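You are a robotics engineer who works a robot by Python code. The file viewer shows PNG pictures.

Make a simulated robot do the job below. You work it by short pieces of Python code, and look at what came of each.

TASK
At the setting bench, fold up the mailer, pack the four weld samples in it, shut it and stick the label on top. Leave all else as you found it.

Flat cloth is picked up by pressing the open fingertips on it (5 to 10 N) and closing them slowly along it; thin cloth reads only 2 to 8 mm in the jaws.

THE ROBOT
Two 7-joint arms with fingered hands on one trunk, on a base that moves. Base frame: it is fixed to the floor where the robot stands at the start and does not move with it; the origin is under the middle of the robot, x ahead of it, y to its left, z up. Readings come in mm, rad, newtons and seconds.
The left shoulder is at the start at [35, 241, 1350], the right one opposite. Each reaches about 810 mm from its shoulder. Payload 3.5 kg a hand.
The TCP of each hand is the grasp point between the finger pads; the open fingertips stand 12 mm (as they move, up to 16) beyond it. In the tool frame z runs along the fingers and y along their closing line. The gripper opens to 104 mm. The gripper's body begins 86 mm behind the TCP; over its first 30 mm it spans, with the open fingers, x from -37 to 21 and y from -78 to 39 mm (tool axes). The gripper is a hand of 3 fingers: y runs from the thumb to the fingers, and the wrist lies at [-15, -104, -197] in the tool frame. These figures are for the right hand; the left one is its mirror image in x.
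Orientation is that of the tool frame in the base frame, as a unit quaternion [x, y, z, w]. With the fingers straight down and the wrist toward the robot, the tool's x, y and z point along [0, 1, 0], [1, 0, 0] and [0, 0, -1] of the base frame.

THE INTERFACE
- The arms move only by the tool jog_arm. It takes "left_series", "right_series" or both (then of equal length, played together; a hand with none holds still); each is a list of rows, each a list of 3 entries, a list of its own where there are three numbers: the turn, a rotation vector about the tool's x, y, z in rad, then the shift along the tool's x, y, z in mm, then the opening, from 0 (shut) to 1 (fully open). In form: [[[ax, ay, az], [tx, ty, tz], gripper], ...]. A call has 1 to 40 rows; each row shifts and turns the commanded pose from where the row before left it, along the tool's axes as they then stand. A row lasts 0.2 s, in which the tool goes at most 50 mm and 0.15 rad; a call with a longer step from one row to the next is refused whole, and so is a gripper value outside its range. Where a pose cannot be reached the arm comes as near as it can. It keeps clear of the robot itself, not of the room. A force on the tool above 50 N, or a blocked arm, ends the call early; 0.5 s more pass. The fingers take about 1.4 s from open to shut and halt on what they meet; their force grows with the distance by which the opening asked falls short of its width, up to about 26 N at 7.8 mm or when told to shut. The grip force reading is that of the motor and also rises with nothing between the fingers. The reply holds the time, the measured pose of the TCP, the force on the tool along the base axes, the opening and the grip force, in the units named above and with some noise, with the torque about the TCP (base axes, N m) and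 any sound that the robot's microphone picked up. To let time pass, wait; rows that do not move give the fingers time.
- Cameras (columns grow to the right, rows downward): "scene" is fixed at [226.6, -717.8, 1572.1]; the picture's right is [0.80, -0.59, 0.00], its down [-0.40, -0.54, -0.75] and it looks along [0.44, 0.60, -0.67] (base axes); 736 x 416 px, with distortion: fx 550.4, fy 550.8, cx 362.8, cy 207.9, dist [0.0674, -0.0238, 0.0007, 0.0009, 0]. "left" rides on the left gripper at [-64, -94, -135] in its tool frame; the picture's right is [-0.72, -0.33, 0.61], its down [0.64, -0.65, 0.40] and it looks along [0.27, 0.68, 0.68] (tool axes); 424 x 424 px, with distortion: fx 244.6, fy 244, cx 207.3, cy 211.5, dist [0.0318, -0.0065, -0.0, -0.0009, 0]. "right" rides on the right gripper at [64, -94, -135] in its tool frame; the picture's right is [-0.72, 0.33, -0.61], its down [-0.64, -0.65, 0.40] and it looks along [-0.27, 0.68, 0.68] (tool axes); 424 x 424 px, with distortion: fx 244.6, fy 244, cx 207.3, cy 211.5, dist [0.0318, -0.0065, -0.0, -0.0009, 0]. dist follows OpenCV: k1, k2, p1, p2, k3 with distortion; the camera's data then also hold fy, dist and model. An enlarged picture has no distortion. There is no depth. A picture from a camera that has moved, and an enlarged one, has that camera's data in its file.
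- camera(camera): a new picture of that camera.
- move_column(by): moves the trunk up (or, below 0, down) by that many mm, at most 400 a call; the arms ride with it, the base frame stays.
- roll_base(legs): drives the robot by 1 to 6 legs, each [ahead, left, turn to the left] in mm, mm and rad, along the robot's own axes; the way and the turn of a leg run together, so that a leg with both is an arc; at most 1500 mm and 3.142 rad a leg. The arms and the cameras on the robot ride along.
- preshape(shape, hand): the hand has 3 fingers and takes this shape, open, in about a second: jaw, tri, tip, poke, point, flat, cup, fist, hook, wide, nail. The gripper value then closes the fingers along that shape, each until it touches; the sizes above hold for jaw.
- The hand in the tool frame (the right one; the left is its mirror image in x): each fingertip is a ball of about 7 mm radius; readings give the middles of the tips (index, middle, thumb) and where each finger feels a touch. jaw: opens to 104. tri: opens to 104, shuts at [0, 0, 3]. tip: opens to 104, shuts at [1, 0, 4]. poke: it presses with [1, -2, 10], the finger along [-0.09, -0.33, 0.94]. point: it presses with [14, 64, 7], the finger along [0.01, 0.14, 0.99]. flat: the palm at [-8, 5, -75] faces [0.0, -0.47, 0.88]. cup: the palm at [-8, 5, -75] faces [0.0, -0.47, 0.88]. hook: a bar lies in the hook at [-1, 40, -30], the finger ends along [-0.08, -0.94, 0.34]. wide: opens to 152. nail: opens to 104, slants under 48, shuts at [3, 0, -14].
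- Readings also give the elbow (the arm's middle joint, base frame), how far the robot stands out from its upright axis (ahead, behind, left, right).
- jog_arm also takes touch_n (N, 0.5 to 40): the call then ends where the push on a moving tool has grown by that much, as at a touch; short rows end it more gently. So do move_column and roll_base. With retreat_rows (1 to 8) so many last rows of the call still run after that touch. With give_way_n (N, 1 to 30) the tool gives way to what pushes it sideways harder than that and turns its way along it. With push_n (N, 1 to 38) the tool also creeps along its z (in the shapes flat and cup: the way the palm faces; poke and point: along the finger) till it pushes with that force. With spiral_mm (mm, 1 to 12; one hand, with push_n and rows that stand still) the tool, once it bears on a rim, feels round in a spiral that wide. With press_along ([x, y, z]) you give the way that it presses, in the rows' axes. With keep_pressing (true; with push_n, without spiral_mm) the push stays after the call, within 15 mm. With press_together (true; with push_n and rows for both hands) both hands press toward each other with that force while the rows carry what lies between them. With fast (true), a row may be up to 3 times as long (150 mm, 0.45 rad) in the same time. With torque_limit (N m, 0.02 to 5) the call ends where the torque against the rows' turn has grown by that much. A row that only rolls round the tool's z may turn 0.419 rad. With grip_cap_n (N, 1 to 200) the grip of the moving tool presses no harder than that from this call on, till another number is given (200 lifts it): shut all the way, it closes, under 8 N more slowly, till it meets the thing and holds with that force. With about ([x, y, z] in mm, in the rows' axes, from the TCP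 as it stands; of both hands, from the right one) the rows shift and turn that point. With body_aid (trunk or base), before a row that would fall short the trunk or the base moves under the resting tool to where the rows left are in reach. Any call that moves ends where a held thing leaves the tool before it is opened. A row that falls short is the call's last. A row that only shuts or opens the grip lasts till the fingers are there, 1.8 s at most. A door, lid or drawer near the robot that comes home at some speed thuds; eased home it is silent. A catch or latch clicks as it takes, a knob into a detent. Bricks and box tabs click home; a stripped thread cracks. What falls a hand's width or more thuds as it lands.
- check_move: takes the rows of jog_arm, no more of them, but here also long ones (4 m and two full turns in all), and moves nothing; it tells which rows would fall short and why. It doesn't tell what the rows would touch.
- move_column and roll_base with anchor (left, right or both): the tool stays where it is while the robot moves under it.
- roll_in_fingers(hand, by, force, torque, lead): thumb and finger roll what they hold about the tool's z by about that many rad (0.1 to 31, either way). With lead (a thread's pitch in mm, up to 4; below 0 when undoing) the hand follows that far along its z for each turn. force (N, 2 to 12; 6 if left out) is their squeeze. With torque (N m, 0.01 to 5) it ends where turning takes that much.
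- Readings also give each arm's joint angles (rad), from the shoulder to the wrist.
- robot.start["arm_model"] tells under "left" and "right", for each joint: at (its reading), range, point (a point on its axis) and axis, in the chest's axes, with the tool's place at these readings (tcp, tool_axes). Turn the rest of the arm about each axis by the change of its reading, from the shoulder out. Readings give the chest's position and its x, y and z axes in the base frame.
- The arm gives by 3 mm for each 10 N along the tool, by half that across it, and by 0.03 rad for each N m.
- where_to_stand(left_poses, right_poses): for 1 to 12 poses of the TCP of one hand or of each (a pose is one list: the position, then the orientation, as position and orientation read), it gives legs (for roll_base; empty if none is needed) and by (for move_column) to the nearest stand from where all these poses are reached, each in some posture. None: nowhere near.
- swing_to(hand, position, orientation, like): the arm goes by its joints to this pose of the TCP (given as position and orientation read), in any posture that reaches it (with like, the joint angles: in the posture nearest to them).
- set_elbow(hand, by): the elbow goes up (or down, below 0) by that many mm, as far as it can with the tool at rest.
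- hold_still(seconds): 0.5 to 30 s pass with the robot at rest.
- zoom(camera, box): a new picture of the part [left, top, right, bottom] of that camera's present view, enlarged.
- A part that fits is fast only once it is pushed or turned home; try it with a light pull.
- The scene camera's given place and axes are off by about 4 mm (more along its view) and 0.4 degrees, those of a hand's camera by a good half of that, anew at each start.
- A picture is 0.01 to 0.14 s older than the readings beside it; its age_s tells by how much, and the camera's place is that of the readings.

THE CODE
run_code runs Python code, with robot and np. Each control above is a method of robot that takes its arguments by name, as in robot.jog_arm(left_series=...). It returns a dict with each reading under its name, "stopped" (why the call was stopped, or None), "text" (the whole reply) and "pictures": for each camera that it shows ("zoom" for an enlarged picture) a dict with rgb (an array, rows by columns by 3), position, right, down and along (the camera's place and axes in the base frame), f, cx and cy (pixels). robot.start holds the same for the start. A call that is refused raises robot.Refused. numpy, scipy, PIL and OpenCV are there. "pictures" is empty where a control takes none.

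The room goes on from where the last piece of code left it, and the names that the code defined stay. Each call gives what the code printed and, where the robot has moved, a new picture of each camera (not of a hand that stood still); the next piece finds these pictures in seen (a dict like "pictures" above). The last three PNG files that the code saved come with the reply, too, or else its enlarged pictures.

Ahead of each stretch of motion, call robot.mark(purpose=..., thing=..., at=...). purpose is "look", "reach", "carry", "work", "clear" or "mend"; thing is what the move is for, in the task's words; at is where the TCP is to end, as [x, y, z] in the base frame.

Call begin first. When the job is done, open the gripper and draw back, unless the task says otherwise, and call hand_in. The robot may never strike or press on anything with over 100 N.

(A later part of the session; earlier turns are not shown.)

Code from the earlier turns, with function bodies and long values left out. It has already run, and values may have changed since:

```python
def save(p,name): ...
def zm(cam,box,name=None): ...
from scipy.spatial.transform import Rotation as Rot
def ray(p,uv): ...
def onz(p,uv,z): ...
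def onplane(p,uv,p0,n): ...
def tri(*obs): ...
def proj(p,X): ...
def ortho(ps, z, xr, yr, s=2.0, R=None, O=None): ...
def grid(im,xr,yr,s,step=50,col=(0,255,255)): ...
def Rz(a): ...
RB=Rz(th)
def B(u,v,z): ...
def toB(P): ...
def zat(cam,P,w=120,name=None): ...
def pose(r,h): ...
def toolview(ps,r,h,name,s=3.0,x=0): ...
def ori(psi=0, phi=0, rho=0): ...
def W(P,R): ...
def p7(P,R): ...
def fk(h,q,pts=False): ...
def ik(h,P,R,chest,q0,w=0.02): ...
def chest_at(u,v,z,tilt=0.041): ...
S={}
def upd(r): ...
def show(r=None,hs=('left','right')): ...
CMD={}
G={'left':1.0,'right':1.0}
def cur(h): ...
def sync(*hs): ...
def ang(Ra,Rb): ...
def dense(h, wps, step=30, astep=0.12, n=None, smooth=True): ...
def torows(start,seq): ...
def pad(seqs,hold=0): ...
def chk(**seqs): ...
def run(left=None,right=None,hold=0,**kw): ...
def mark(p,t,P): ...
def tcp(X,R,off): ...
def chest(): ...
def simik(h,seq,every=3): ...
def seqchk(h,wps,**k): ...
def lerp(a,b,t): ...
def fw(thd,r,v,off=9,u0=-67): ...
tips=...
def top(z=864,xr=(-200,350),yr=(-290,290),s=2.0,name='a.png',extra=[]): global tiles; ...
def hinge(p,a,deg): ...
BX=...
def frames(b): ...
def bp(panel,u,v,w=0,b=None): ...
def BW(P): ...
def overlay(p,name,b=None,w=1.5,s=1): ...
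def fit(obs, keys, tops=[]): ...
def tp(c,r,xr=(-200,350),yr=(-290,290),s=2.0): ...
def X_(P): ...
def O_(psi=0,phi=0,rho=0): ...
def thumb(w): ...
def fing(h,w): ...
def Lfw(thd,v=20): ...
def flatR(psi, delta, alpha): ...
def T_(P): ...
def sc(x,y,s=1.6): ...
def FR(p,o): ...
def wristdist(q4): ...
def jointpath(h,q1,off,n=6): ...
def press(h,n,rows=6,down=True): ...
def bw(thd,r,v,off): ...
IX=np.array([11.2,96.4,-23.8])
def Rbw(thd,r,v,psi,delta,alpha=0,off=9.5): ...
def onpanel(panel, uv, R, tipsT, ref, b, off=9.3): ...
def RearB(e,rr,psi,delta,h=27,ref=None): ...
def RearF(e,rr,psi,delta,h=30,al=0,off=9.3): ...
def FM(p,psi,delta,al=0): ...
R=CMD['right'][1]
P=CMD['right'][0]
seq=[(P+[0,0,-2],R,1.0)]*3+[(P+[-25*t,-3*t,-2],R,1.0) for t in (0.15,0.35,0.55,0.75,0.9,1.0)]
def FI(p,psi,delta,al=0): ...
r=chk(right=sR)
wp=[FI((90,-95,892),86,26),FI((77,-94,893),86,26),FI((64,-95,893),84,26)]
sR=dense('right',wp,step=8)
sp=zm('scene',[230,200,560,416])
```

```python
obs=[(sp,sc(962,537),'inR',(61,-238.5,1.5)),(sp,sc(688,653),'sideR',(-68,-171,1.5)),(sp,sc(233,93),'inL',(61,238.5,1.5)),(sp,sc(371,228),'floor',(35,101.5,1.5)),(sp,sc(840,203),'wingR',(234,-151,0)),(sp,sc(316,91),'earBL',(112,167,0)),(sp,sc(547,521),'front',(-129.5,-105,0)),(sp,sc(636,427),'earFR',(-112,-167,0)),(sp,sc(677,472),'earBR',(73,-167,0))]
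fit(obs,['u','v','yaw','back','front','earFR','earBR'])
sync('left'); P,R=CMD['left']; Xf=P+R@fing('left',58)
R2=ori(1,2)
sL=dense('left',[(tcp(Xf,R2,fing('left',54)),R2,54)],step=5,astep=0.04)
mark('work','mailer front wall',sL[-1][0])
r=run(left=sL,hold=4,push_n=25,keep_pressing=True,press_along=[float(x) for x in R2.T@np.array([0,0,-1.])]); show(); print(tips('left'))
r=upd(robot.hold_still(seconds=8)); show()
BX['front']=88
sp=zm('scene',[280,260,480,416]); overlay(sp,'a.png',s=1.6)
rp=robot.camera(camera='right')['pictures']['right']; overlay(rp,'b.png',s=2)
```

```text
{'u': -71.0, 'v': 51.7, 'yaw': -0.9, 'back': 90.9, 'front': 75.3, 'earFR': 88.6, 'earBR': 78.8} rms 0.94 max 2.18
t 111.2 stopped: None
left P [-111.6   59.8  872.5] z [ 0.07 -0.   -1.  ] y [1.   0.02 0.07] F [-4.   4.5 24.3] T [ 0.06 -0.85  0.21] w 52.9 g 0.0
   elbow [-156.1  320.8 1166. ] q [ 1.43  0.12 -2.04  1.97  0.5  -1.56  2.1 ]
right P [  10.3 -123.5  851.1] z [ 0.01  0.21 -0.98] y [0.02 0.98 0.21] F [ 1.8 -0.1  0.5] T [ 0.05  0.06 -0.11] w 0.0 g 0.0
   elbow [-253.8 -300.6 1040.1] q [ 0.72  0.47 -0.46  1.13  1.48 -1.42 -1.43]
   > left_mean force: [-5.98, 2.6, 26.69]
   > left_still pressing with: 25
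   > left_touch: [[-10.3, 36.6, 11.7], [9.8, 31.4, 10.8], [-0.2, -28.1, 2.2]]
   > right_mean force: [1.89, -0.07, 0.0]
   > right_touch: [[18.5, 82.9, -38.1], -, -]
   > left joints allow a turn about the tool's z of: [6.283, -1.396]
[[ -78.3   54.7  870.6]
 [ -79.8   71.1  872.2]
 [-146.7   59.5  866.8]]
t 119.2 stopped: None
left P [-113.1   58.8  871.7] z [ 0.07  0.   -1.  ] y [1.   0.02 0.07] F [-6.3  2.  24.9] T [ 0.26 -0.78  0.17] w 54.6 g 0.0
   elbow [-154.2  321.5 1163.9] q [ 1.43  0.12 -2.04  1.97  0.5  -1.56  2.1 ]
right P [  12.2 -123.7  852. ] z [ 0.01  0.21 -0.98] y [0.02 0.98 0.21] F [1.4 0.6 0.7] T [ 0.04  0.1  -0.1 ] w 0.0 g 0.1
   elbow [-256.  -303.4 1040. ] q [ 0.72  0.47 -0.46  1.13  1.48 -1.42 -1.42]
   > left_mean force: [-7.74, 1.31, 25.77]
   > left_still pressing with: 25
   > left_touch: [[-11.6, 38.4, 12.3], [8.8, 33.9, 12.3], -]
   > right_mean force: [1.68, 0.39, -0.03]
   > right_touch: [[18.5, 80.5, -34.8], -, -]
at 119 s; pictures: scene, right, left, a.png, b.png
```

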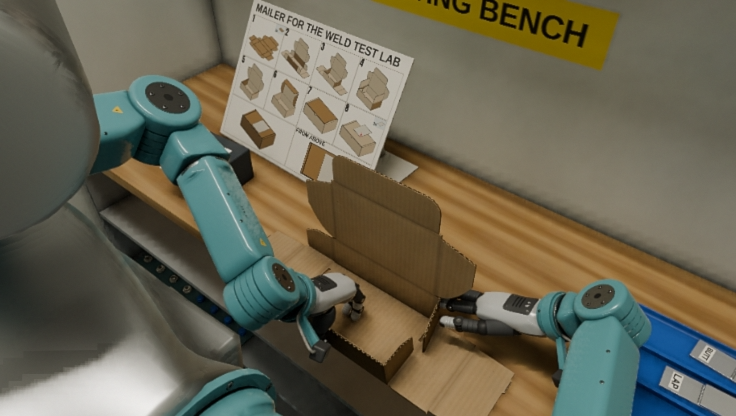

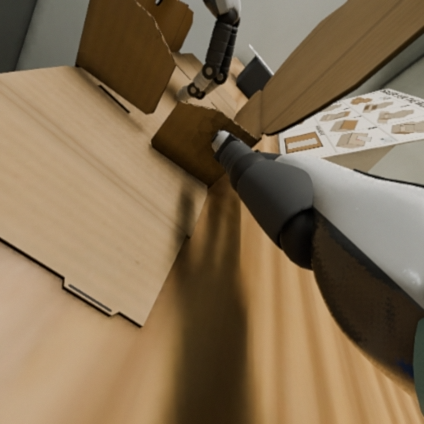

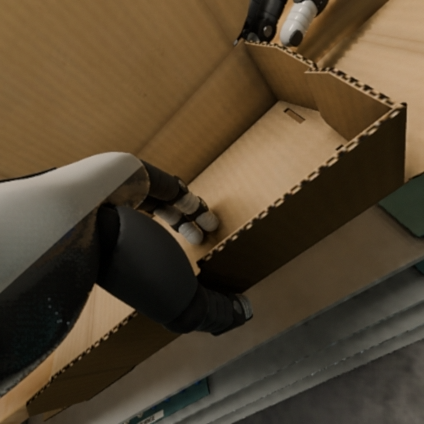

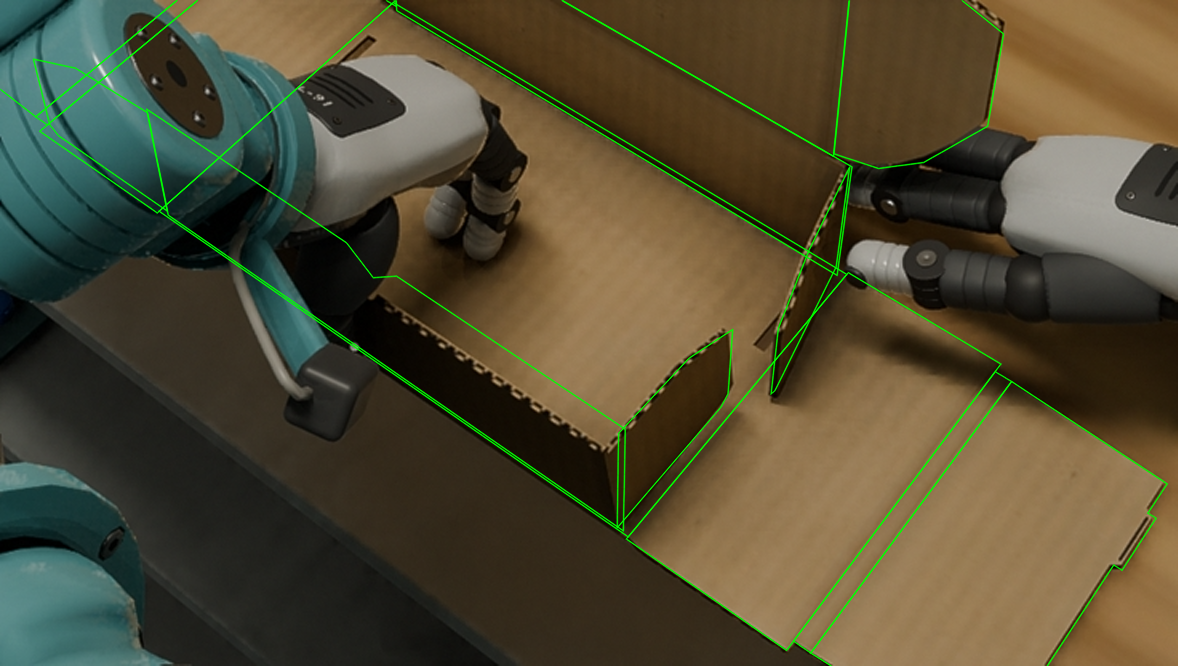

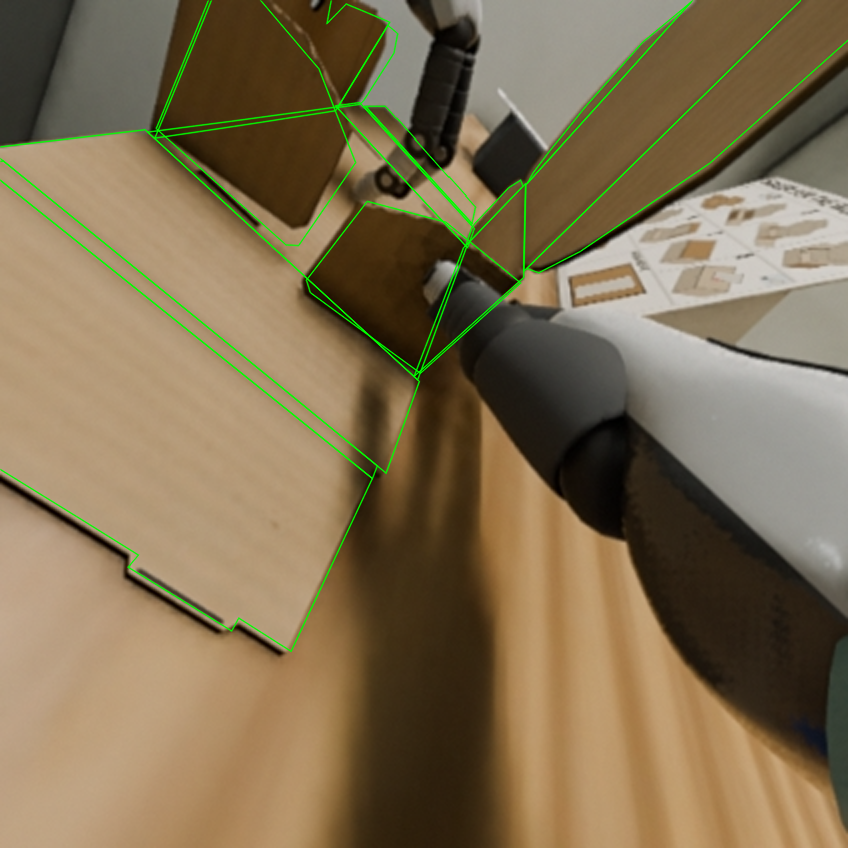

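```python
sync('left'); P,R=CMD['left']; Xf=P+R@fing('left',54)
R2=Rot.from_rotvec(R[:,0]*np.radians(6)).as_matrix()@R
sL=dense('left',[(tcp(Xf,R2,fing('left',54)),R2,54)],step=5,astep=0.04)
r=run(left=sL,hold=3,push_n=25,keep_pressing=True,press_along=[float(x) for x in R2.T@np.array([0,0,-1.])]); show(hs=('left',)); print(tips('left'))
sp=zm('scene',[280,260,480,416]); overlay(sp,'a.png',s=1.6)
def jtips(h,w):
    s=1 if h=='right' else -1
    return np.array([6*s,w/2+6.3,3.8]),np.array([-10.7*s,w/2+7.6,4.0]),np.array([0,-(w/2+7.6),2.6])
def side_pose(h,thd,r,u,R,w,off=9.6):
    s=-1 if h=='right' else 1; n='R' if h=='right' else 'L'
    b=dict(BX); b.update({'side'+n:thd,'top'+n:0,'in'+n:0})
    ix,mi,tb=jtips(h,w)
    return (onpanel('side'+n,(u,s*(108+r)),R,[ix,mi],(ix+mi)/2,b,off),R,w)
def report(h,pose_,panel=None,b=None):
    P,R,w=pose_; Fb=np.linalg.inv(frames(BX)['floor']); g=lambda o:(Fb@np.r_[P+R@np.array(o),1])[:3]
    ix,mi,tb=jtips(h,w); sx=1 if h=='right' else -1
    print('ix',g(ix),'mid',g(mi),'th',g(tb),'mcp',g([0,30,-72]),'cam',g([64*sx,-94,-135]),'wr',g([-15*sx,-104,-197]))
planS=[(-4,52,-60,(32,60,14),104),(0,52,-60,(32,60,14),104),(12,52,-59,(35,59,18),104),(25,52,-55,(42,56,20),100),(40,54,-45,(54,52,18),92),(56,56,-30,(68,48,12),80),(72,58,-15,(80,45,6),68),(88,60,-4,(88,42,0),58)]
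wpS=[side_pose('right',t,r_,u,O_(*o),w) for t,r_,u,o,w in planS]
for p,w in zip(planS,wpS): print(p[0],end=' '); report('right',w)
pre=(wpS[0][0]+[-30,-8,-2],wpS[0][1],None)
sync('right')
wpA=[FI((78,-135,897),86,27),FI((20,-190,905),78,22),FI((-60,-190,908),56,6),pre]
ss=seqchk('right',wpA+wpS,step=30); simik('right',ss,2)
```

```text
t 120.9 stopped: None
left P [-110.6   58.7  876.9] z [-0.04 -0.01 -1.  ] y [ 1.    0.02 -0.04] F [-3.9  2.5 23.8] T [ 0.17 -0.85  0.19] w 54.6 g 0.0
   elbow [-153.9  330.8 1177.1] q [ 1.45  0.15 -1.98  1.95  0.62 -1.49  2.02]
   > left_mean force: [-5.63, 1.56, 26.41]
   > left_still pressing with: 25
   > left_touch: [[-9.8, 37.1, 11.8], [11.1, 33.0, 12.1], [-1.1, -29.3, 2.0]]
   > right_mean force: [1.83, 0.24, -0.68]
   > right_touch: [[17.8, 85.4, -44.9], -, -]
   > left joints allow a turn about the tool's z of: [1.396, -1.571]
[[ -75.8   53.7  871.7]
 [ -76.8   70.2  871.9]
 [-147.5   58.   874.7]]
-4 ix [ -64.7 -152.4  -12.7] mid [ -55.3 -165.9  -15.8] th [-125.5 -168.3 -112.7] mcp [-127.6 -202.3   -1.2] cam [-269.1 -195.9  -59.3] wr [-275.4 -296.6  -56.8]
0 ix [ -64.7 -153.2   -9.6] mid [ -55.3 -166.8  -12.6] th [-125.5 -169.1 -109.5] mcp [-127.6 -203.2    1.9] cam [-269.1 -196.7  -56.2] wr [-275.4 -297.4  -53.6]
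12 ix [ -64.  -155.2    0.2] mid [ -54. -168.   -4.] th [-129.1 -169.8  -97.2] mcp [-123.3 -209.2   12.4] cam [-267.8 -208.3  -38. ] wr [-268.3 -309.2  -40.2]
25 ix [ -60.7 -155.5   11.5] mid [ -49.3 -166.8    6.7] th [-126.4 -179.1  -78.6] mcp [-109.8 -216.8   28.8] cam [-255.9 -236.2  -12.8] wr [-242.5 -336.3  -15. ]
40 ix [ -51.8 -154.    26.1] mid [ -38.2 -162.8   21.8] th [-106.8 -195.9  -54.4] mcp [ -83.1 -222.1   51.9] cam [-221.1 -277.6   15.6] wr [-185.1 -371.7   20. ]
56 ix [ -37.8 -147.1   40.8] mid [ -22.2 -152.3   38.1] th [ -69.6 -203.   -28. ] mcp [ -50.1 -214.6   77.3] cam [-166.4 -307.6   41.7] wr [-108.  -388.1   58.6]
72 ix [ -23.3 -135.1   52.4] mid [  -6.7 -137.    51.4] th [ -33.5 -193.    -5. ] mcp [ -23.2 -196.9   97.8] cam [-113.3 -315.3   61.6] wr [ -41.  -379.8   89.9]
88 ix [ -12.4 -120.2   59.3] mid [   4.4 -119.7   60. ] th [  -8.3 -174.6   12. ] mcp [  -8.3 -175.1  112. ] cam [ -76.9 -307.    75.9] wr [   0.3 -358.7  115.3]
26 every row is in reach
0 [  10.8 -156.2  854.3] [ 0.71  0.53 -0.43  1.13  1.5  -1.44 -1.43] elb [-261.4 -316.2 1045.2] wr [  17.4 -298.1 1027. ] 0.0 0.0
2 [ -14.2 -204.3  855.5] [ 0.56  0.65 -0.32  1.25  1.58 -1.42 -1.42] elb [-300.3 -350.  1041.1] wr [ -20.9 -351.5 1023.7] 0.0 0.0
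4 [ -71.9 -224.7  855.3] [ 0.22  0.76 -0.12  1.51  1.69 -1.31 -1.38] elb [-378.  -380.6 1032. ] wr [ -98.8 -381.8 1012.2] 0.0 0.0
6 [-131.6 -214.1  846.6] [-0.2   0.68  0.14  1.76  1.75 -1.11 -1.4 ] elb [-475.2 -370.3 1017.7] wr [-198.  -381.   979.9] 0.0 0.0
8 [-168.1 -197.   834.5] [-0.42  0.48  0.27  1.84  1.82 -1.01 -1.53] elb [-541.9 -325.8 1005.3] wr [-272.4 -364.4  939.9] 0.0 0.0
10 [-184.9 -170.7  818.8] [-0.48  0.26  0.31  1.78  1.95 -1.   -1.73] elb [-571.8 -265.5  990.8] wr [-320.5 -334.3  888.4] 0.0 0.0
12 [-195.9 -139.8  803.5] [-0.49  0.04  0.33  1.66  2.08 -1.05 -1.93] elb [-582.  -202.2  982.4] wr [-359.1 -288.9  836.9] 0.0 0.0
14 [-192.4 -116.1  798.2] [-0.46 -0.1   0.35  1.55  2.19 -1.11 -2.06] elb [-574.5 -157.6  977.9] wr [-374.8 -245.4  802.4] 0.0 0.0
16 [-169.8 -114.7  819. ] [-0.43 -0.    0.29  1.64  2.13 -1.02 -1.83] elb [-565.8 -186.4  973.2] wr [-337.9 -261.8  829. ] 0.0 0.0
18 [-159.6 -123.4  840.1] [-0.37  0.21  0.23  1.69  2.06 -1.04 -1.59] elb [-543.  -247.3  972.4] wr [-290.4 -303.1  865.4] 0.0 0.0
20 [-140.9 -125.8  858. ] [-0.23  0.37  0.15  1.66  2.01 -1.13 -1.48] elb [-497.2 -291.4  973.7] wr [-230.2 -327.   897.6] 0.0 0.0
22 [-117.6 -124.   875.1] [-0.03  0.48  0.05  1.58  1.97 -1.27 -1.46] elb [-440.1 -316.3  978.9] wr [-165.4 -335.8  928.8] 0.0 0.0
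24 [ -92.6 -109.4  891.9] [ 0.19  0.5  -0.07  1.49  1.92 -1.4  -1.48] elb [-381.7 -319.9  986.9] wr [-103.1 -322.2  960. ] 0.0 0.0
25 [-80.8 -97.3 899.9] [ 0.29  0.5  -0.13  1.46  1.88 -1.45 -1.51] elb [-355.9 -315.9  991.7] wr [ -76.4 -307.4  976.5] 0.0 0.0
at 121 s; pictures: scene, right, left, a.png
```

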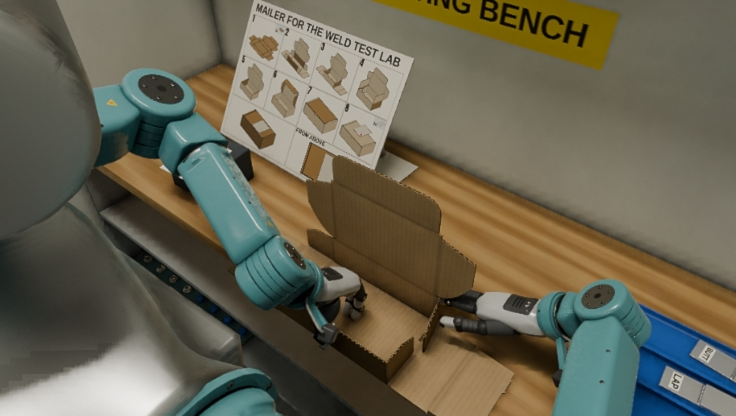

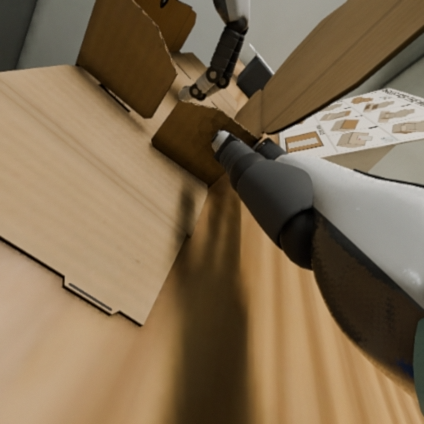

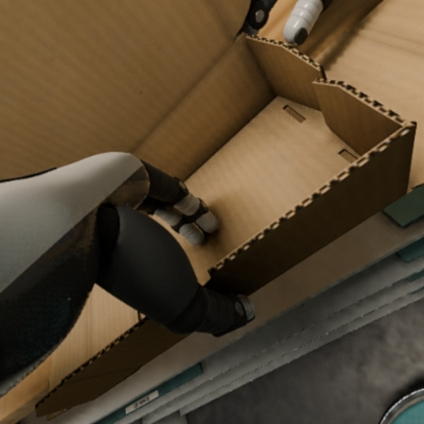

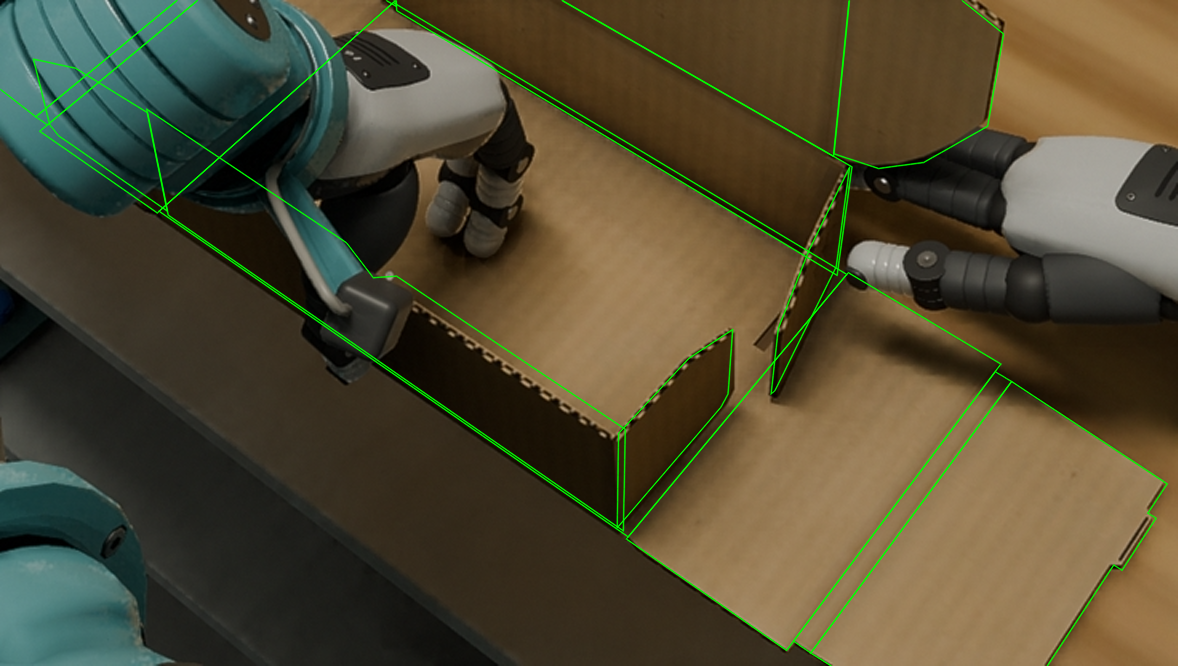

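```python
BX['front']=85
sR=dense('right',wpA,step=32,astep=0.13)
r=chk(right=sR)
if 'fall short' not in r['text']:
    mark('reach','mailer side wall',pre[0])
    run(right=sR)
    if S['r']['stopped'] is None:
        upd(robot.preshape(shape='jaw',hand='right')); G['right']=1.0
    show(); print(tips('right'),CMD['right'][0],S['r']['right_fingertips'])
    BX['back']=78
    sp=zm('scene',[300,120,600,416]); overlay(sp,'a.png',s=1.6)
    rp=robot.camera(camera='right')['pictures']['right']; overlay(rp,'b.png',s=2)
```

```text
check 14 rows: every row is in reach
right fingertips at the last pose, as now bent (base frame): [[490.0, -473.0, 895.0], [515.0, -479.0, 893.0], [440.0, -477.0, 877.0]]
t 125.9 stopped: None
left P [-111.5   59.6  875.8] z [-0.04 -0.   -1.  ] y [ 1.    0.02 -0.04] F [-3.3  3.3 24.3] T [ 0.14 -0.78  0.12] w 54.2 g 0.1
   elbow [-152.4  328.9 1175.6] q [ 1.45  0.15 -1.98  1.94  0.62 -1.49  2.02]
right P [-200.9 -117.8  797.9] z [ 0.68  0.56 -0.48] y [0.54 0.08 0.84] F [-0.2 -0.   1.2] T [-0.01  0.01  0.  ] w 96.7 g 0.1
   elbow [-582.2 -179.   983. ] q [-0.5  -0.03  0.27  1.53  2.31 -1.07 -2.13]
   > left_still pressing with: 25
   > left_touch: [[-9.7, 37.2, 12.2], [10.6, 33.2, 12.5], [-0.1, -27.5, 1.9]]
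[[-170.3 -106.9  848.7]
 [-160.  -120.3  843.8]
 [-231.5 -112.6  754.8]] [-199.1 -119.3  798.1] [[5.9, 60.0, 2.3], [-11.6, 60.3, 4.2], [9.3, -52.2, 3.1]]
at 127 s; pictures: scene, right, a.png, b.png
```

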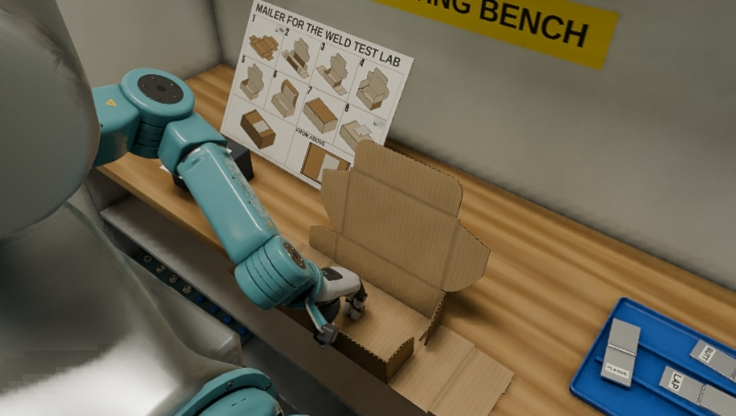

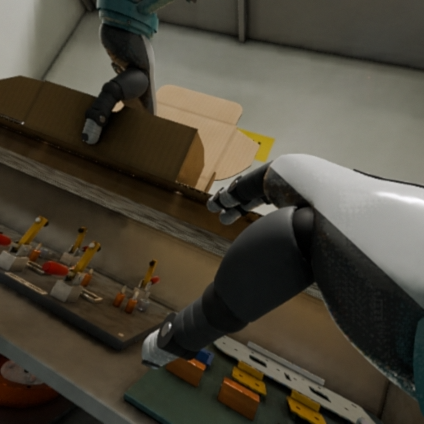

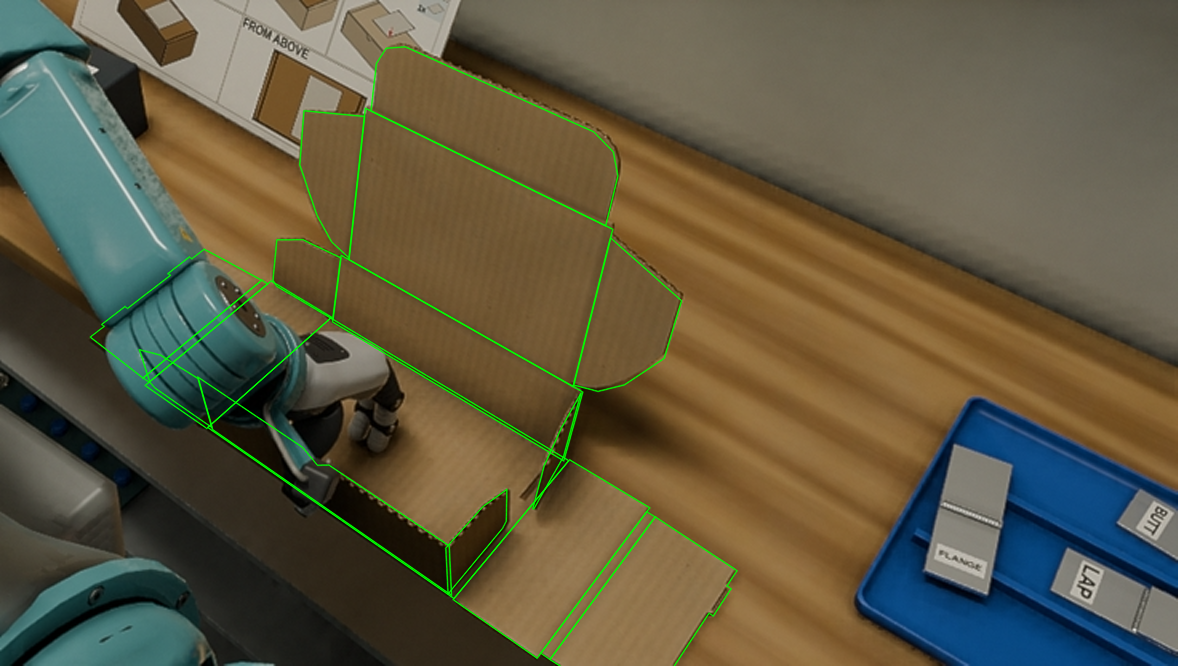

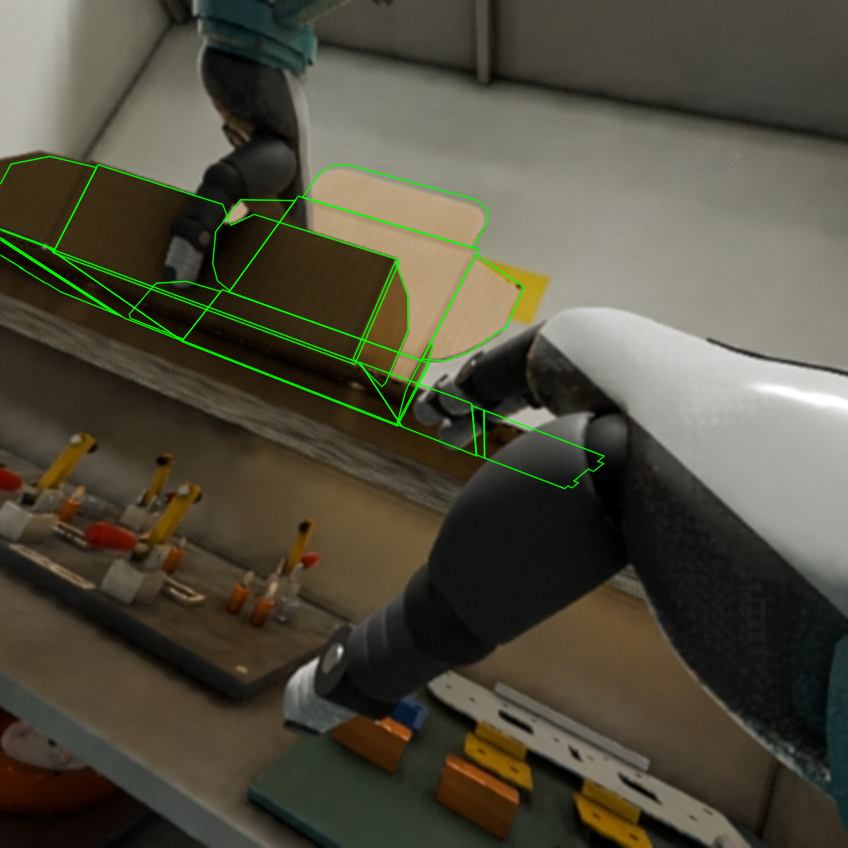

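```python
BX['back']=77
planS=[(-5,52,-57.5,(32,60,14),104),(2,52,-57.5,(32,60,14),104),(12,53,-57,(34,59,18),102),(25,54,-53,(40,55,20),92),(40,55,-45,(52,47,18),78),(56,57,-32,(67,39,12),62),(72,59,-16,(80,34,6),52),(88,60,-5,(88,35,0),50)]
wpS=[side_pose('right',t,r_,u,O_(*o),w) for t,r_,u,o,w in planS]
for p,w in zip(planS,wpS): print(p[0],end=' '); report('right',w)
sR=dense('right',wpS[:5],step=10,astep=0.08)
r=chk(right=sR)
if 'fall short' not in r['text']:
    mark('work','mailer side wall',wpS[4][0])
    run(right=sR,hold=2); show(); print(tips('right'),S['r']['right_fingertips'])
    BX['sideR']=40
    sp=zm('scene',[330,270,560,416]); overlay(sp,'a.png',s=1.6)
    lp=robot.camera(camera='left')['pictures']['left']; overlay(lp,'b.png',s=2)
```

```text
-5 ix [ -62.2 -152.1  -13.5] mid [ -52.8 -165.6  -16.5] th [-123.  -168.  -113.4] mcp [-125.1 -202.1   -2. ] cam [-266.6 -195.6  -60.1] wr [-272.9 -296.3  -57.5]
2 ix [ -62.2 -153.6   -8. ] mid [ -52.8 -167.1  -11.1] th [-123.  -169.5 -108. ] mcp [-125.1 -203.6    3.5] cam [-266.6 -197.1  -54.6] wr [-272.9 -297.8  -52.1]
12 ix [ -61.9 -156.1    0.4] mid [ -52.1 -169.    -3.8] th [-126.1 -169.5  -95.3] mcp [-121.5 -209.    13.4] cam [-266.  -205.5  -37. ] wr [-268.3 -306.4  -39.2]
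25 ix [ -58.5 -157.1   12.3] mid [ -47.5 -168.8    7.5] th [-121.1 -178.6  -70.6] mcp [-106.7 -216.2   34. ] cam [-253.8 -231.9   -5.7] wr [-243.3 -332.2   -7. ]
40 ix [ -51.7 -154.7   26.7] mid [ -38.3 -163.8   22.3] th [-102.5 -195.7  -38.3] mcp [ -77.9 -217.8   63.3] cam [-217.9 -274.2   37.7] wr [-182.3 -368.2   46.6]
56 ix [ -39.8 -147.6   41.6] mid [ -24.2 -153.    38.8] th [ -66.7 -201.1   -5.4] mcp [ -44.9 -203.5   93.5] cam [-161.2 -301.9   78.4] wr [-100.3 -378.5  102.9]
72 ix [ -24.3 -135.5   53.4] mid [  -7.7 -137.2   52.2] th [ -31.7 -190.3   17.1] mcp [ -19.8 -181.2  114. ] cam [-108.2 -305.8  103.7] wr [ -33.6 -362.6  141. ]
88 ix [ -13.4 -120.3   59.3] mid [   3.4 -119.7   59.9] th [  -9.2 -173.5   23.7] mcp [  -8.9 -165.   120.7] cam [ -77.7 -300.4  101.2] wr [  -0.3 -346.9  146.2]
check 11 rows: every row is in reach
right fingertips at the last pose, as now bent (base frame): [[537.0, -439.0, 898.0], [552.0, -444.0, 892.0], [487.0, -505.0, 814.0]]
t 132.1 stopped: None
left P [-111.4   59.5  875.6] z [-0.04 -0.   -1.  ] y [ 1.    0.02 -0.04] F [-3.2  3.3 25. ] T [ 0.19 -0.86  0.13] w 53.4 g 0.0
   elbow [-152.4  328.9 1175.6] q [ 1.45  0.15 -1.98  1.94  0.62 -1.49  2.02]
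right P [-150.3 -128.2  854.9] z [ 0.3   0.7  -0.65] y [0.61 0.39 0.69] F [-0.  -0.7 -1.7] T [-0.02 -0.02  0.02] w 78.6 g 0.1
   elbow [-523.7 -324.2  997.2] q [-0.36  0.5   0.04  1.78  2.14 -0.84 -1.5 ]
   > left_mean force: [-4.04, 1.43, 25.5]
   > left_still pressing with: 25
   > left_touch: [[-10.2, 35.4, 12.3], [10.2, 32.9, 11.6], [-0.1, -27.9, 2.3]]
   > right_mean force: [-0.37, -0.51, -1.72]
   > right_touch: [[11.8, 53.4, -13.4], -, -]
   > right joints allow a turn about the tool's z of: [1.396, -2.618]
[[-126.  -104.7  886.7]
 [-112.3 -114.6  881.5]
 [-178.7 -144.5  819.7]] [[6.0, 45.9, 3.0], [-11.6, 46.8, 3.6], [0.2, -48.0, 3.0]]
at 132 s; pictures: scene, right, a.png, b.png
```

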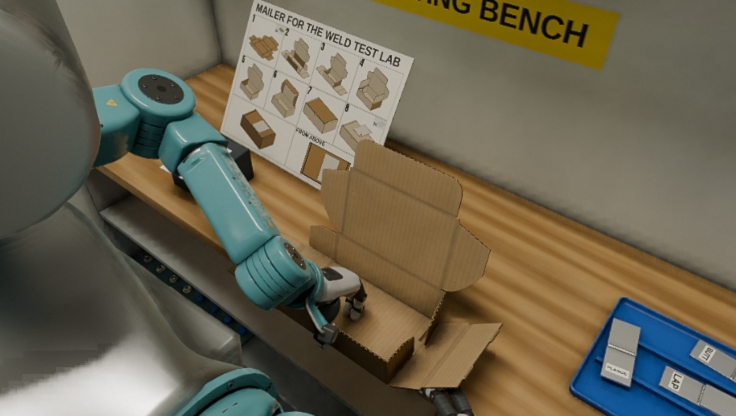

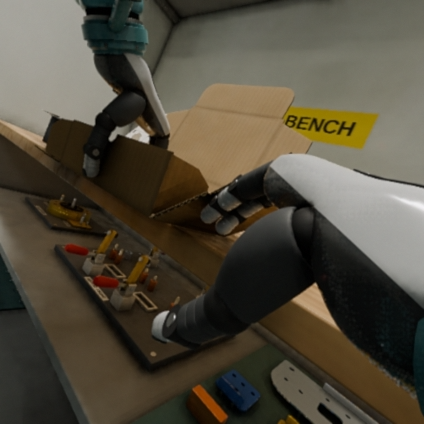

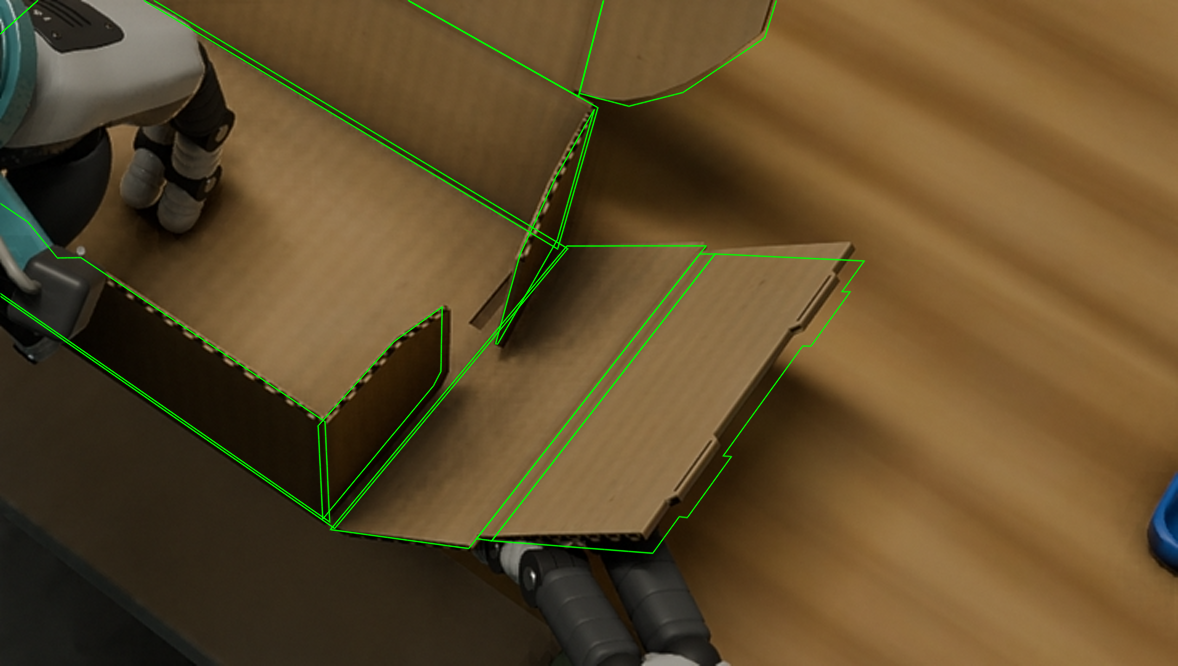

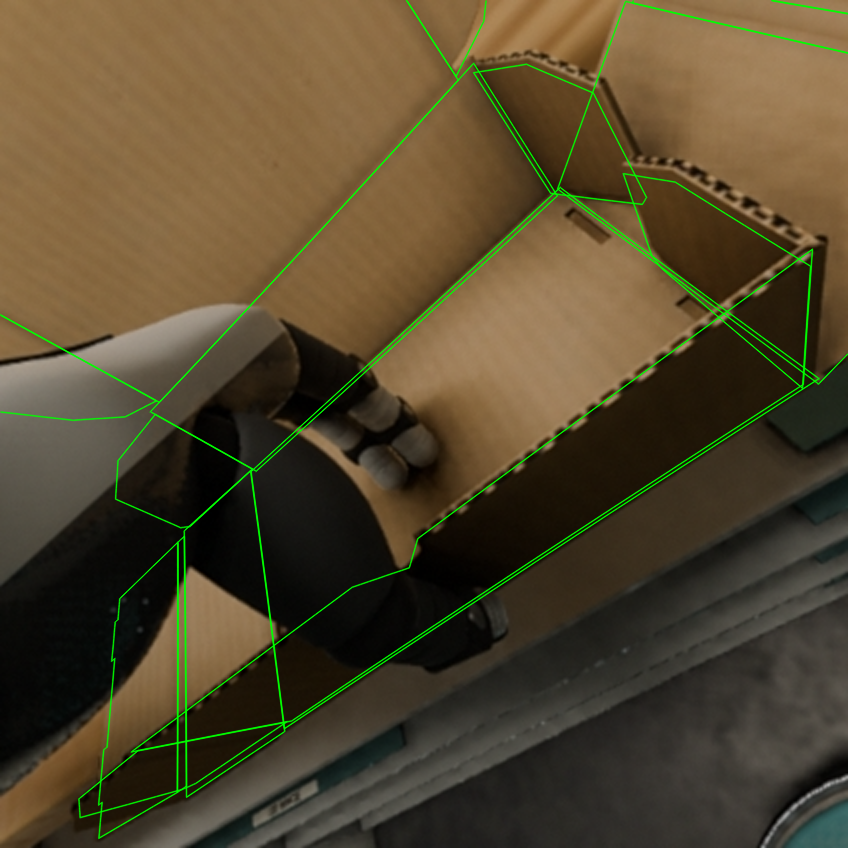

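```python
def roll_pose(h,beta,r,phi,w,u=-2,side=90,off=9.6,psi=90):
    s=-1 if h=='right' else 1; n='R' if h=='right' else 'L'
    b=dict(BX); t=min(beta,max(beta/2,min(beta*0.8,90))); b.update({'side'+n:side,'top'+n:t,'in'+n:beta-t})
    R=O_(-s*psi,phi,0); ix,mi,tb=jtips(h,w)
    return (onpanel('in'+n,(u,s*(177.5+r)),R,[ix,mi],(ix+mi)/2,b,off),R,w)
planS2=[(55,57,-34,(66,35,12),58),(71,60,-17,(80,33,6),50),(84,66,-6,(88,36,0),50)]
wpS2=[side_pose('right',t,r_,u,O_(*o),w) for t,r_,u,o,w in planS2]
wpS2+=[roll_pose('right',4,22,40,50,side=88),roll_pose('right',12,38,42,50),roll_pose('right',26,42,40,50)]
for w in wpS2: report('right',w)
sR=dense('right',wpS2,step=10,astep=0.08)
r=chk(right=sR)
if 'fall short' not in r['text']:
    mark('work','mailer side wall',wpS2[-1][0])
    run(right=sR,hold=2); show(); print(tips('right'),S['r']['right_fingertips'])
    BX.update(sideR=90,topR=20,inR=6,earBR=90,earFR=90)
    sp=zm('scene',[330,240,530,416]); overlay(sp,'a.png',s=1.6)
    lp=zm('left',[204,0,424,220]); overlay(lp,'b.png',s=2)
    rp=robot.camera(camera='right')['pictures']['right']; overlay(rp,'c.png',s=2)
```

```text
ix [ -41.8 -148.3   40.8] mid [ -26.2 -153.9   37.9] th [ -68.3 -201.7    0.2] mcp [ -44.6 -199.4   97.4] cam [-161.5 -298.1   91.6] wr [-100.2 -373.3  119.2]
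ix [ -25.3 -136.7   53.9] mid [  -8.7 -138.4   52.7] th [ -32.3 -190.5   19.6] mcp [ -20.3 -180.6  115.8] cam [-108.5 -305.5  107.8] wr [ -33.7 -361.5  145.9]
ix [ -14.4 -125.1   64.3] mid [   2.4 -124.5   64.9] th [ -10.2 -177.6   27.7] mcp [ -10.  -170.8  124.9] cam [ -78.7 -305.9  102.9] wr [  -1.3 -353.1  147.2]
ix [ -10.4 -120.    91.5] mid [   6.3 -118.9   92.1] th [  -4.3 -169.7   51.3] mcp [  -4.3 -169.7  148.7] cam [ -68.3 -305.2  117.2] wr [  10.7 -352.7  158.3]
ix [ -10.3 -109.4  108.3] mid [   6.3 -108.3  109. ] th [  -4.4 -157.7   66.4] mcp [  -4.3 -161.1  163.8] cam [ -68.3 -295.4  127.6] wr [  10.7 -344.3  167. ]
ix [-10.4 -96.8 110.8] mid [  6.3 -95.7 111.5] th [  -4.4 -146.5   70.7] mcp [  -4.3 -146.5  168.1] cam [ -68.3 -282.   136.6] wr [  10.7 -329.5  177.7]
check 17 rows: every row is in reach
right fingertips at the last pose, as now bent (base frame): [[553.0, -368.0, 981.0], [569.0, -363.0, 981.0], [577.0, -436.0, 922.0]]
t 136.2 stopped: None
left P [-108.    58.4  876.8] z [-0.03 -0.01 -1.  ] y [ 1.    0.02 -0.03] F [ 0.6  3.4 25.4] T [-0.1  -0.87  0.04] w 53.4 g 0.3
   elbow [-154.7  329.6 1171.5] q [ 1.45  0.16 -1.98  1.94  0.61 -1.48  2.02]
right P [-77.1 -74.  956.3] z [ 0.01  0.65 -0.76] y [0.01 0.76 0.65] F [-0.9 -1.9  0.5] T [ 0.01 -0.    0.02] w 49.7 g 0.0
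   elbow [-334.  -354.  1024.2] q [ 0.39  0.65 -0.33  1.63  2.   -1.28 -1.36]
   > left_mean force: [-0.01, 2.2, 25.83]
   > left_still pressing with: 25
   > left_touch: [[-8.9, 33.1, 11.6], [10.0, 31.2, 11.6], [0.0, -30.6, 3.2]]
   > right_mean force: [0.43, -2.15, 0.53]
   > right_touch: [[10.8, 32.3, 12.2], -, -]
   > right joints allow a turn about the tool's z of: [0.873, -2.094]
[[-82.7 -48.3 973.6]
 [-65.2 -46.5 974.2]
 [-77.9 -97.4 932.5]] [[6.0, 30.7, 3.4], [-11.5, 32.7, 4.4], [0.5, -33.2, 3.0]]
at 136 s; pictures: scene, right, a.png, b.png, c.png
```

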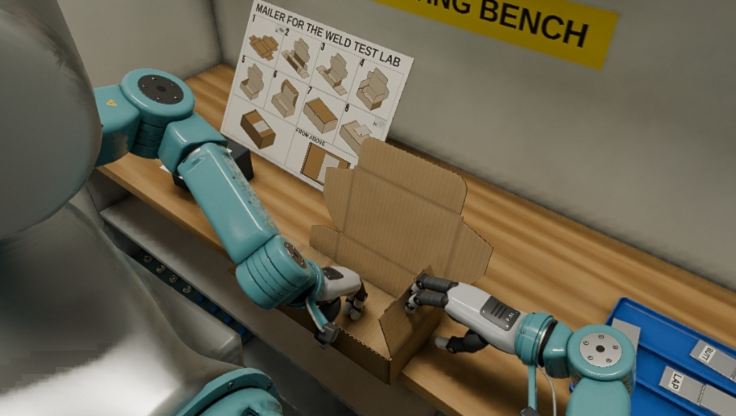

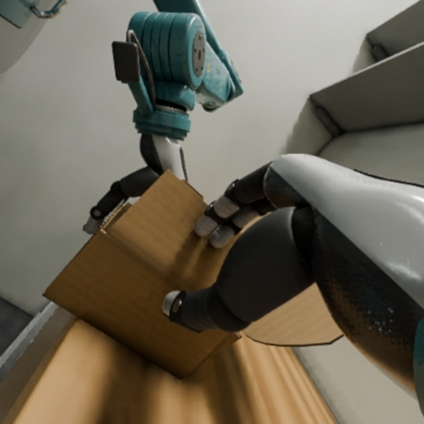

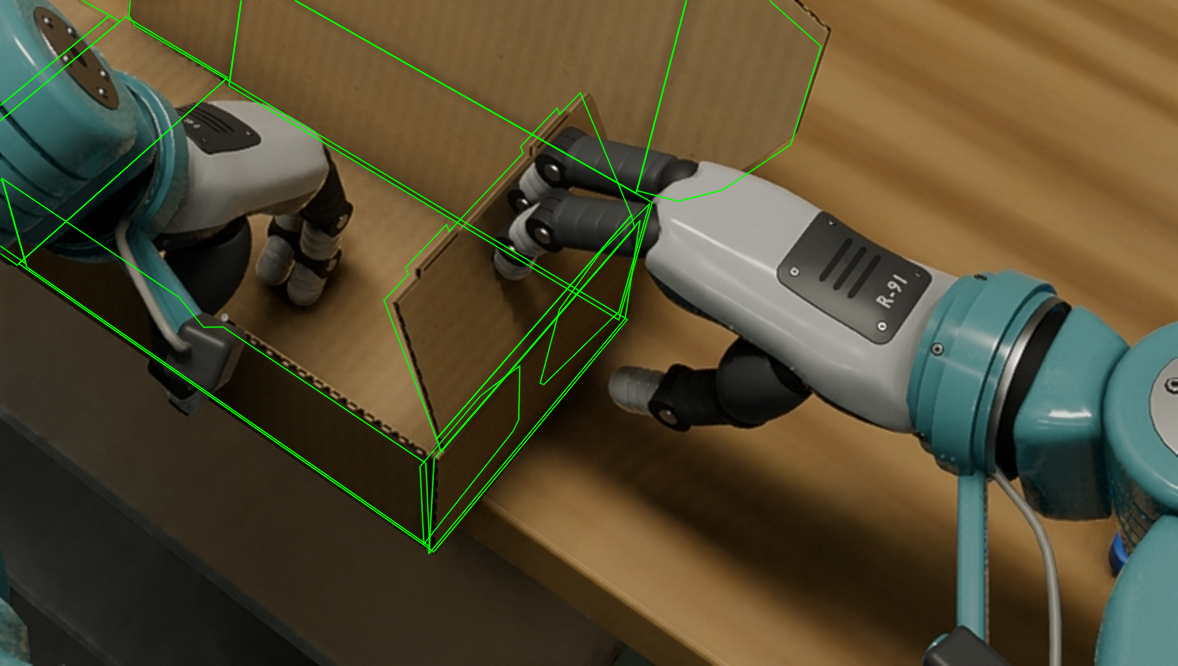

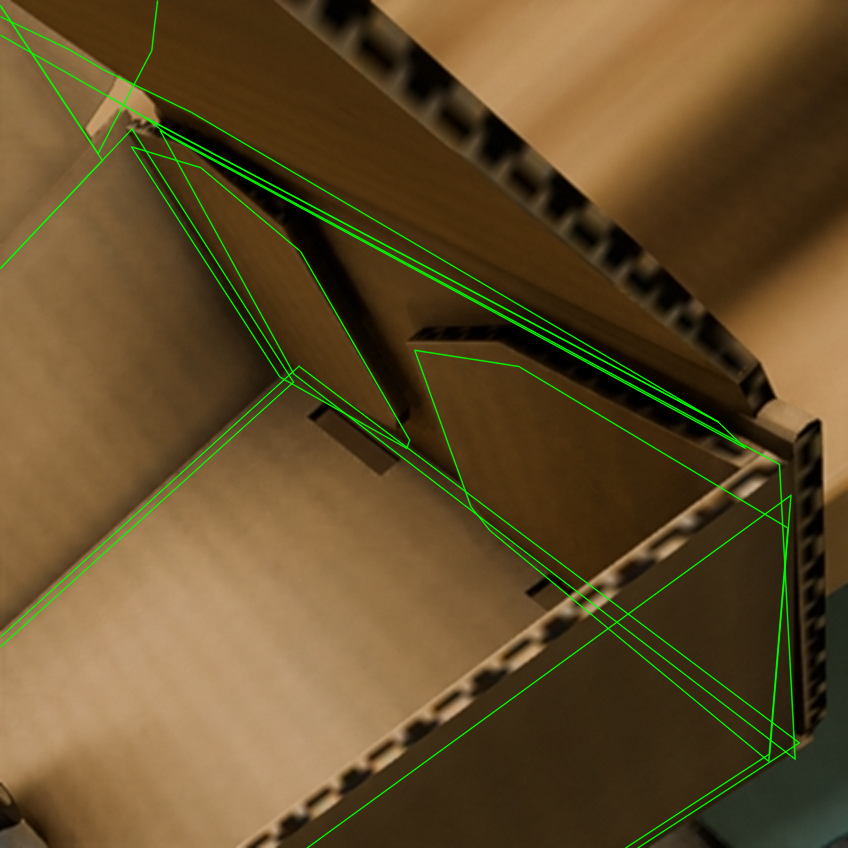

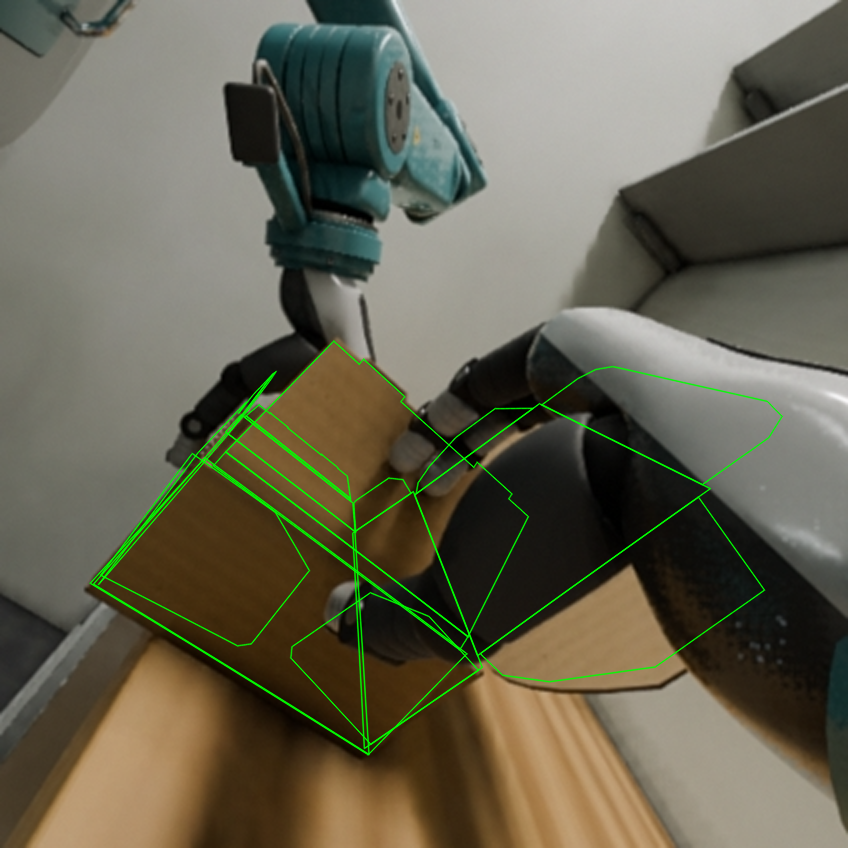

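```python
for uv in [(340,132),(424,122)]: print('shelf/wall',toB(onplane(rp,uv,B(362,0,0),RB[:,0])))
wpS3=[roll_pose('right',b_,42,ph,50) for b_,ph in ((40,38),(54,35),(68,33))]
for w in wpS3: report('right',w)
sR=dense('right',wpS3,step=8,astep=0.08)
mark('work','mailer inner wall',wpS3[-1][0])
run(right=sR,hold=3); show(); print(tips('right'),S['r']['right_fingertips'])
BX.update(sideR=90,topR=53,inR=13,back=73)
sp=zm('scene',[330,240,530,416]); overlay(sp,'a.png',s=1.6)
lp=zm('left',[204,0,424,220],'b.png')
rp=robot.camera(camera='right')['pictures']['right']; overlay(rp,'c.png',s=2)
```

```text
shelf/wall [ 362.   807.  1574.3]
shelf/wall [ 362.   446.9 1581.5]
ix [-10.4 -85.7 106.7] mid [  6.3 -84.5 107.3] th [  -4.3 -136.8   68.3] mcp [  -4.4 -133.4  165.6] cam [ -68.3 -269.9  138.9] wr [  10.7 -315.9  181.6]
ix [-10.3 -75.9 100. ] mid [  6.3 -74.7 100.6] th [  -4.3 -128.9   64.3] mcp [  -4.3 -120.4  161.3] cam [ -68.3 -258.1  141.8] wr [  10.7 -301.9  186.9]
ix [-10.3 -68.   91.2] mid [  6.4 -66.8  91.7] th [  -4.3 -122.2   57.4] mcp [  -4.3 -110.4  154. ] cam [ -68.3 -248.7  139.3] wr [  10.7 -290.8  185.9]
t 138.2 stopped: None
left P [-108.    58.4  876.9] z [-0.03 -0.01 -1.  ] y [ 1.    0.02 -0.03] F [ 1.4  2.1 25.2] T [-0.11 -0.84  0.03] w 53.4 g 0.9
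   elbow [-154.7  329.6 1171.5] q [ 1.45  0.16 -1.98  1.94  0.61 -1.48  2.02]
right P [-77.1 -44.8 936.6] z [ 0.01  0.55 -0.84] y [0.01 0.84 0.55] F [-0.  -1.1  1.3] T [ 0.05 -0.   -0.02] w 50.7 g 0.1
   elbow [-321.8 -347.8 1020.1] q [ 0.45  0.64 -0.45  1.69  1.85 -1.19 -1.25]
   > left_mean force: [0.04, 2.23, 25.46]
   > left_still pressing with: 25
   > left_touch: [[-9.4, 32.9, 10.3], [10.2, 31.2, 10.3], [0.2, -30.0, 2.5]]
   > right_mean force: [0.7, -1.84, 1.71]
   > right_touch: [-, [-9.3, 30.9, 12.4], -]
   > right joints allow a turn about the tool's z of: [2.443, -2.269]
[[-82.4 -15.7 951.7]
 [-65.1 -15.2 950.9]
 [-78.  -70.9 915.9]] [[5.8, 32.5, 3.3], [-11.5, 32.7, 4.4], [0.5, -33.2, 3.0]]
at 138 s; pictures: scene, right, a.png, b.png, c.png
```

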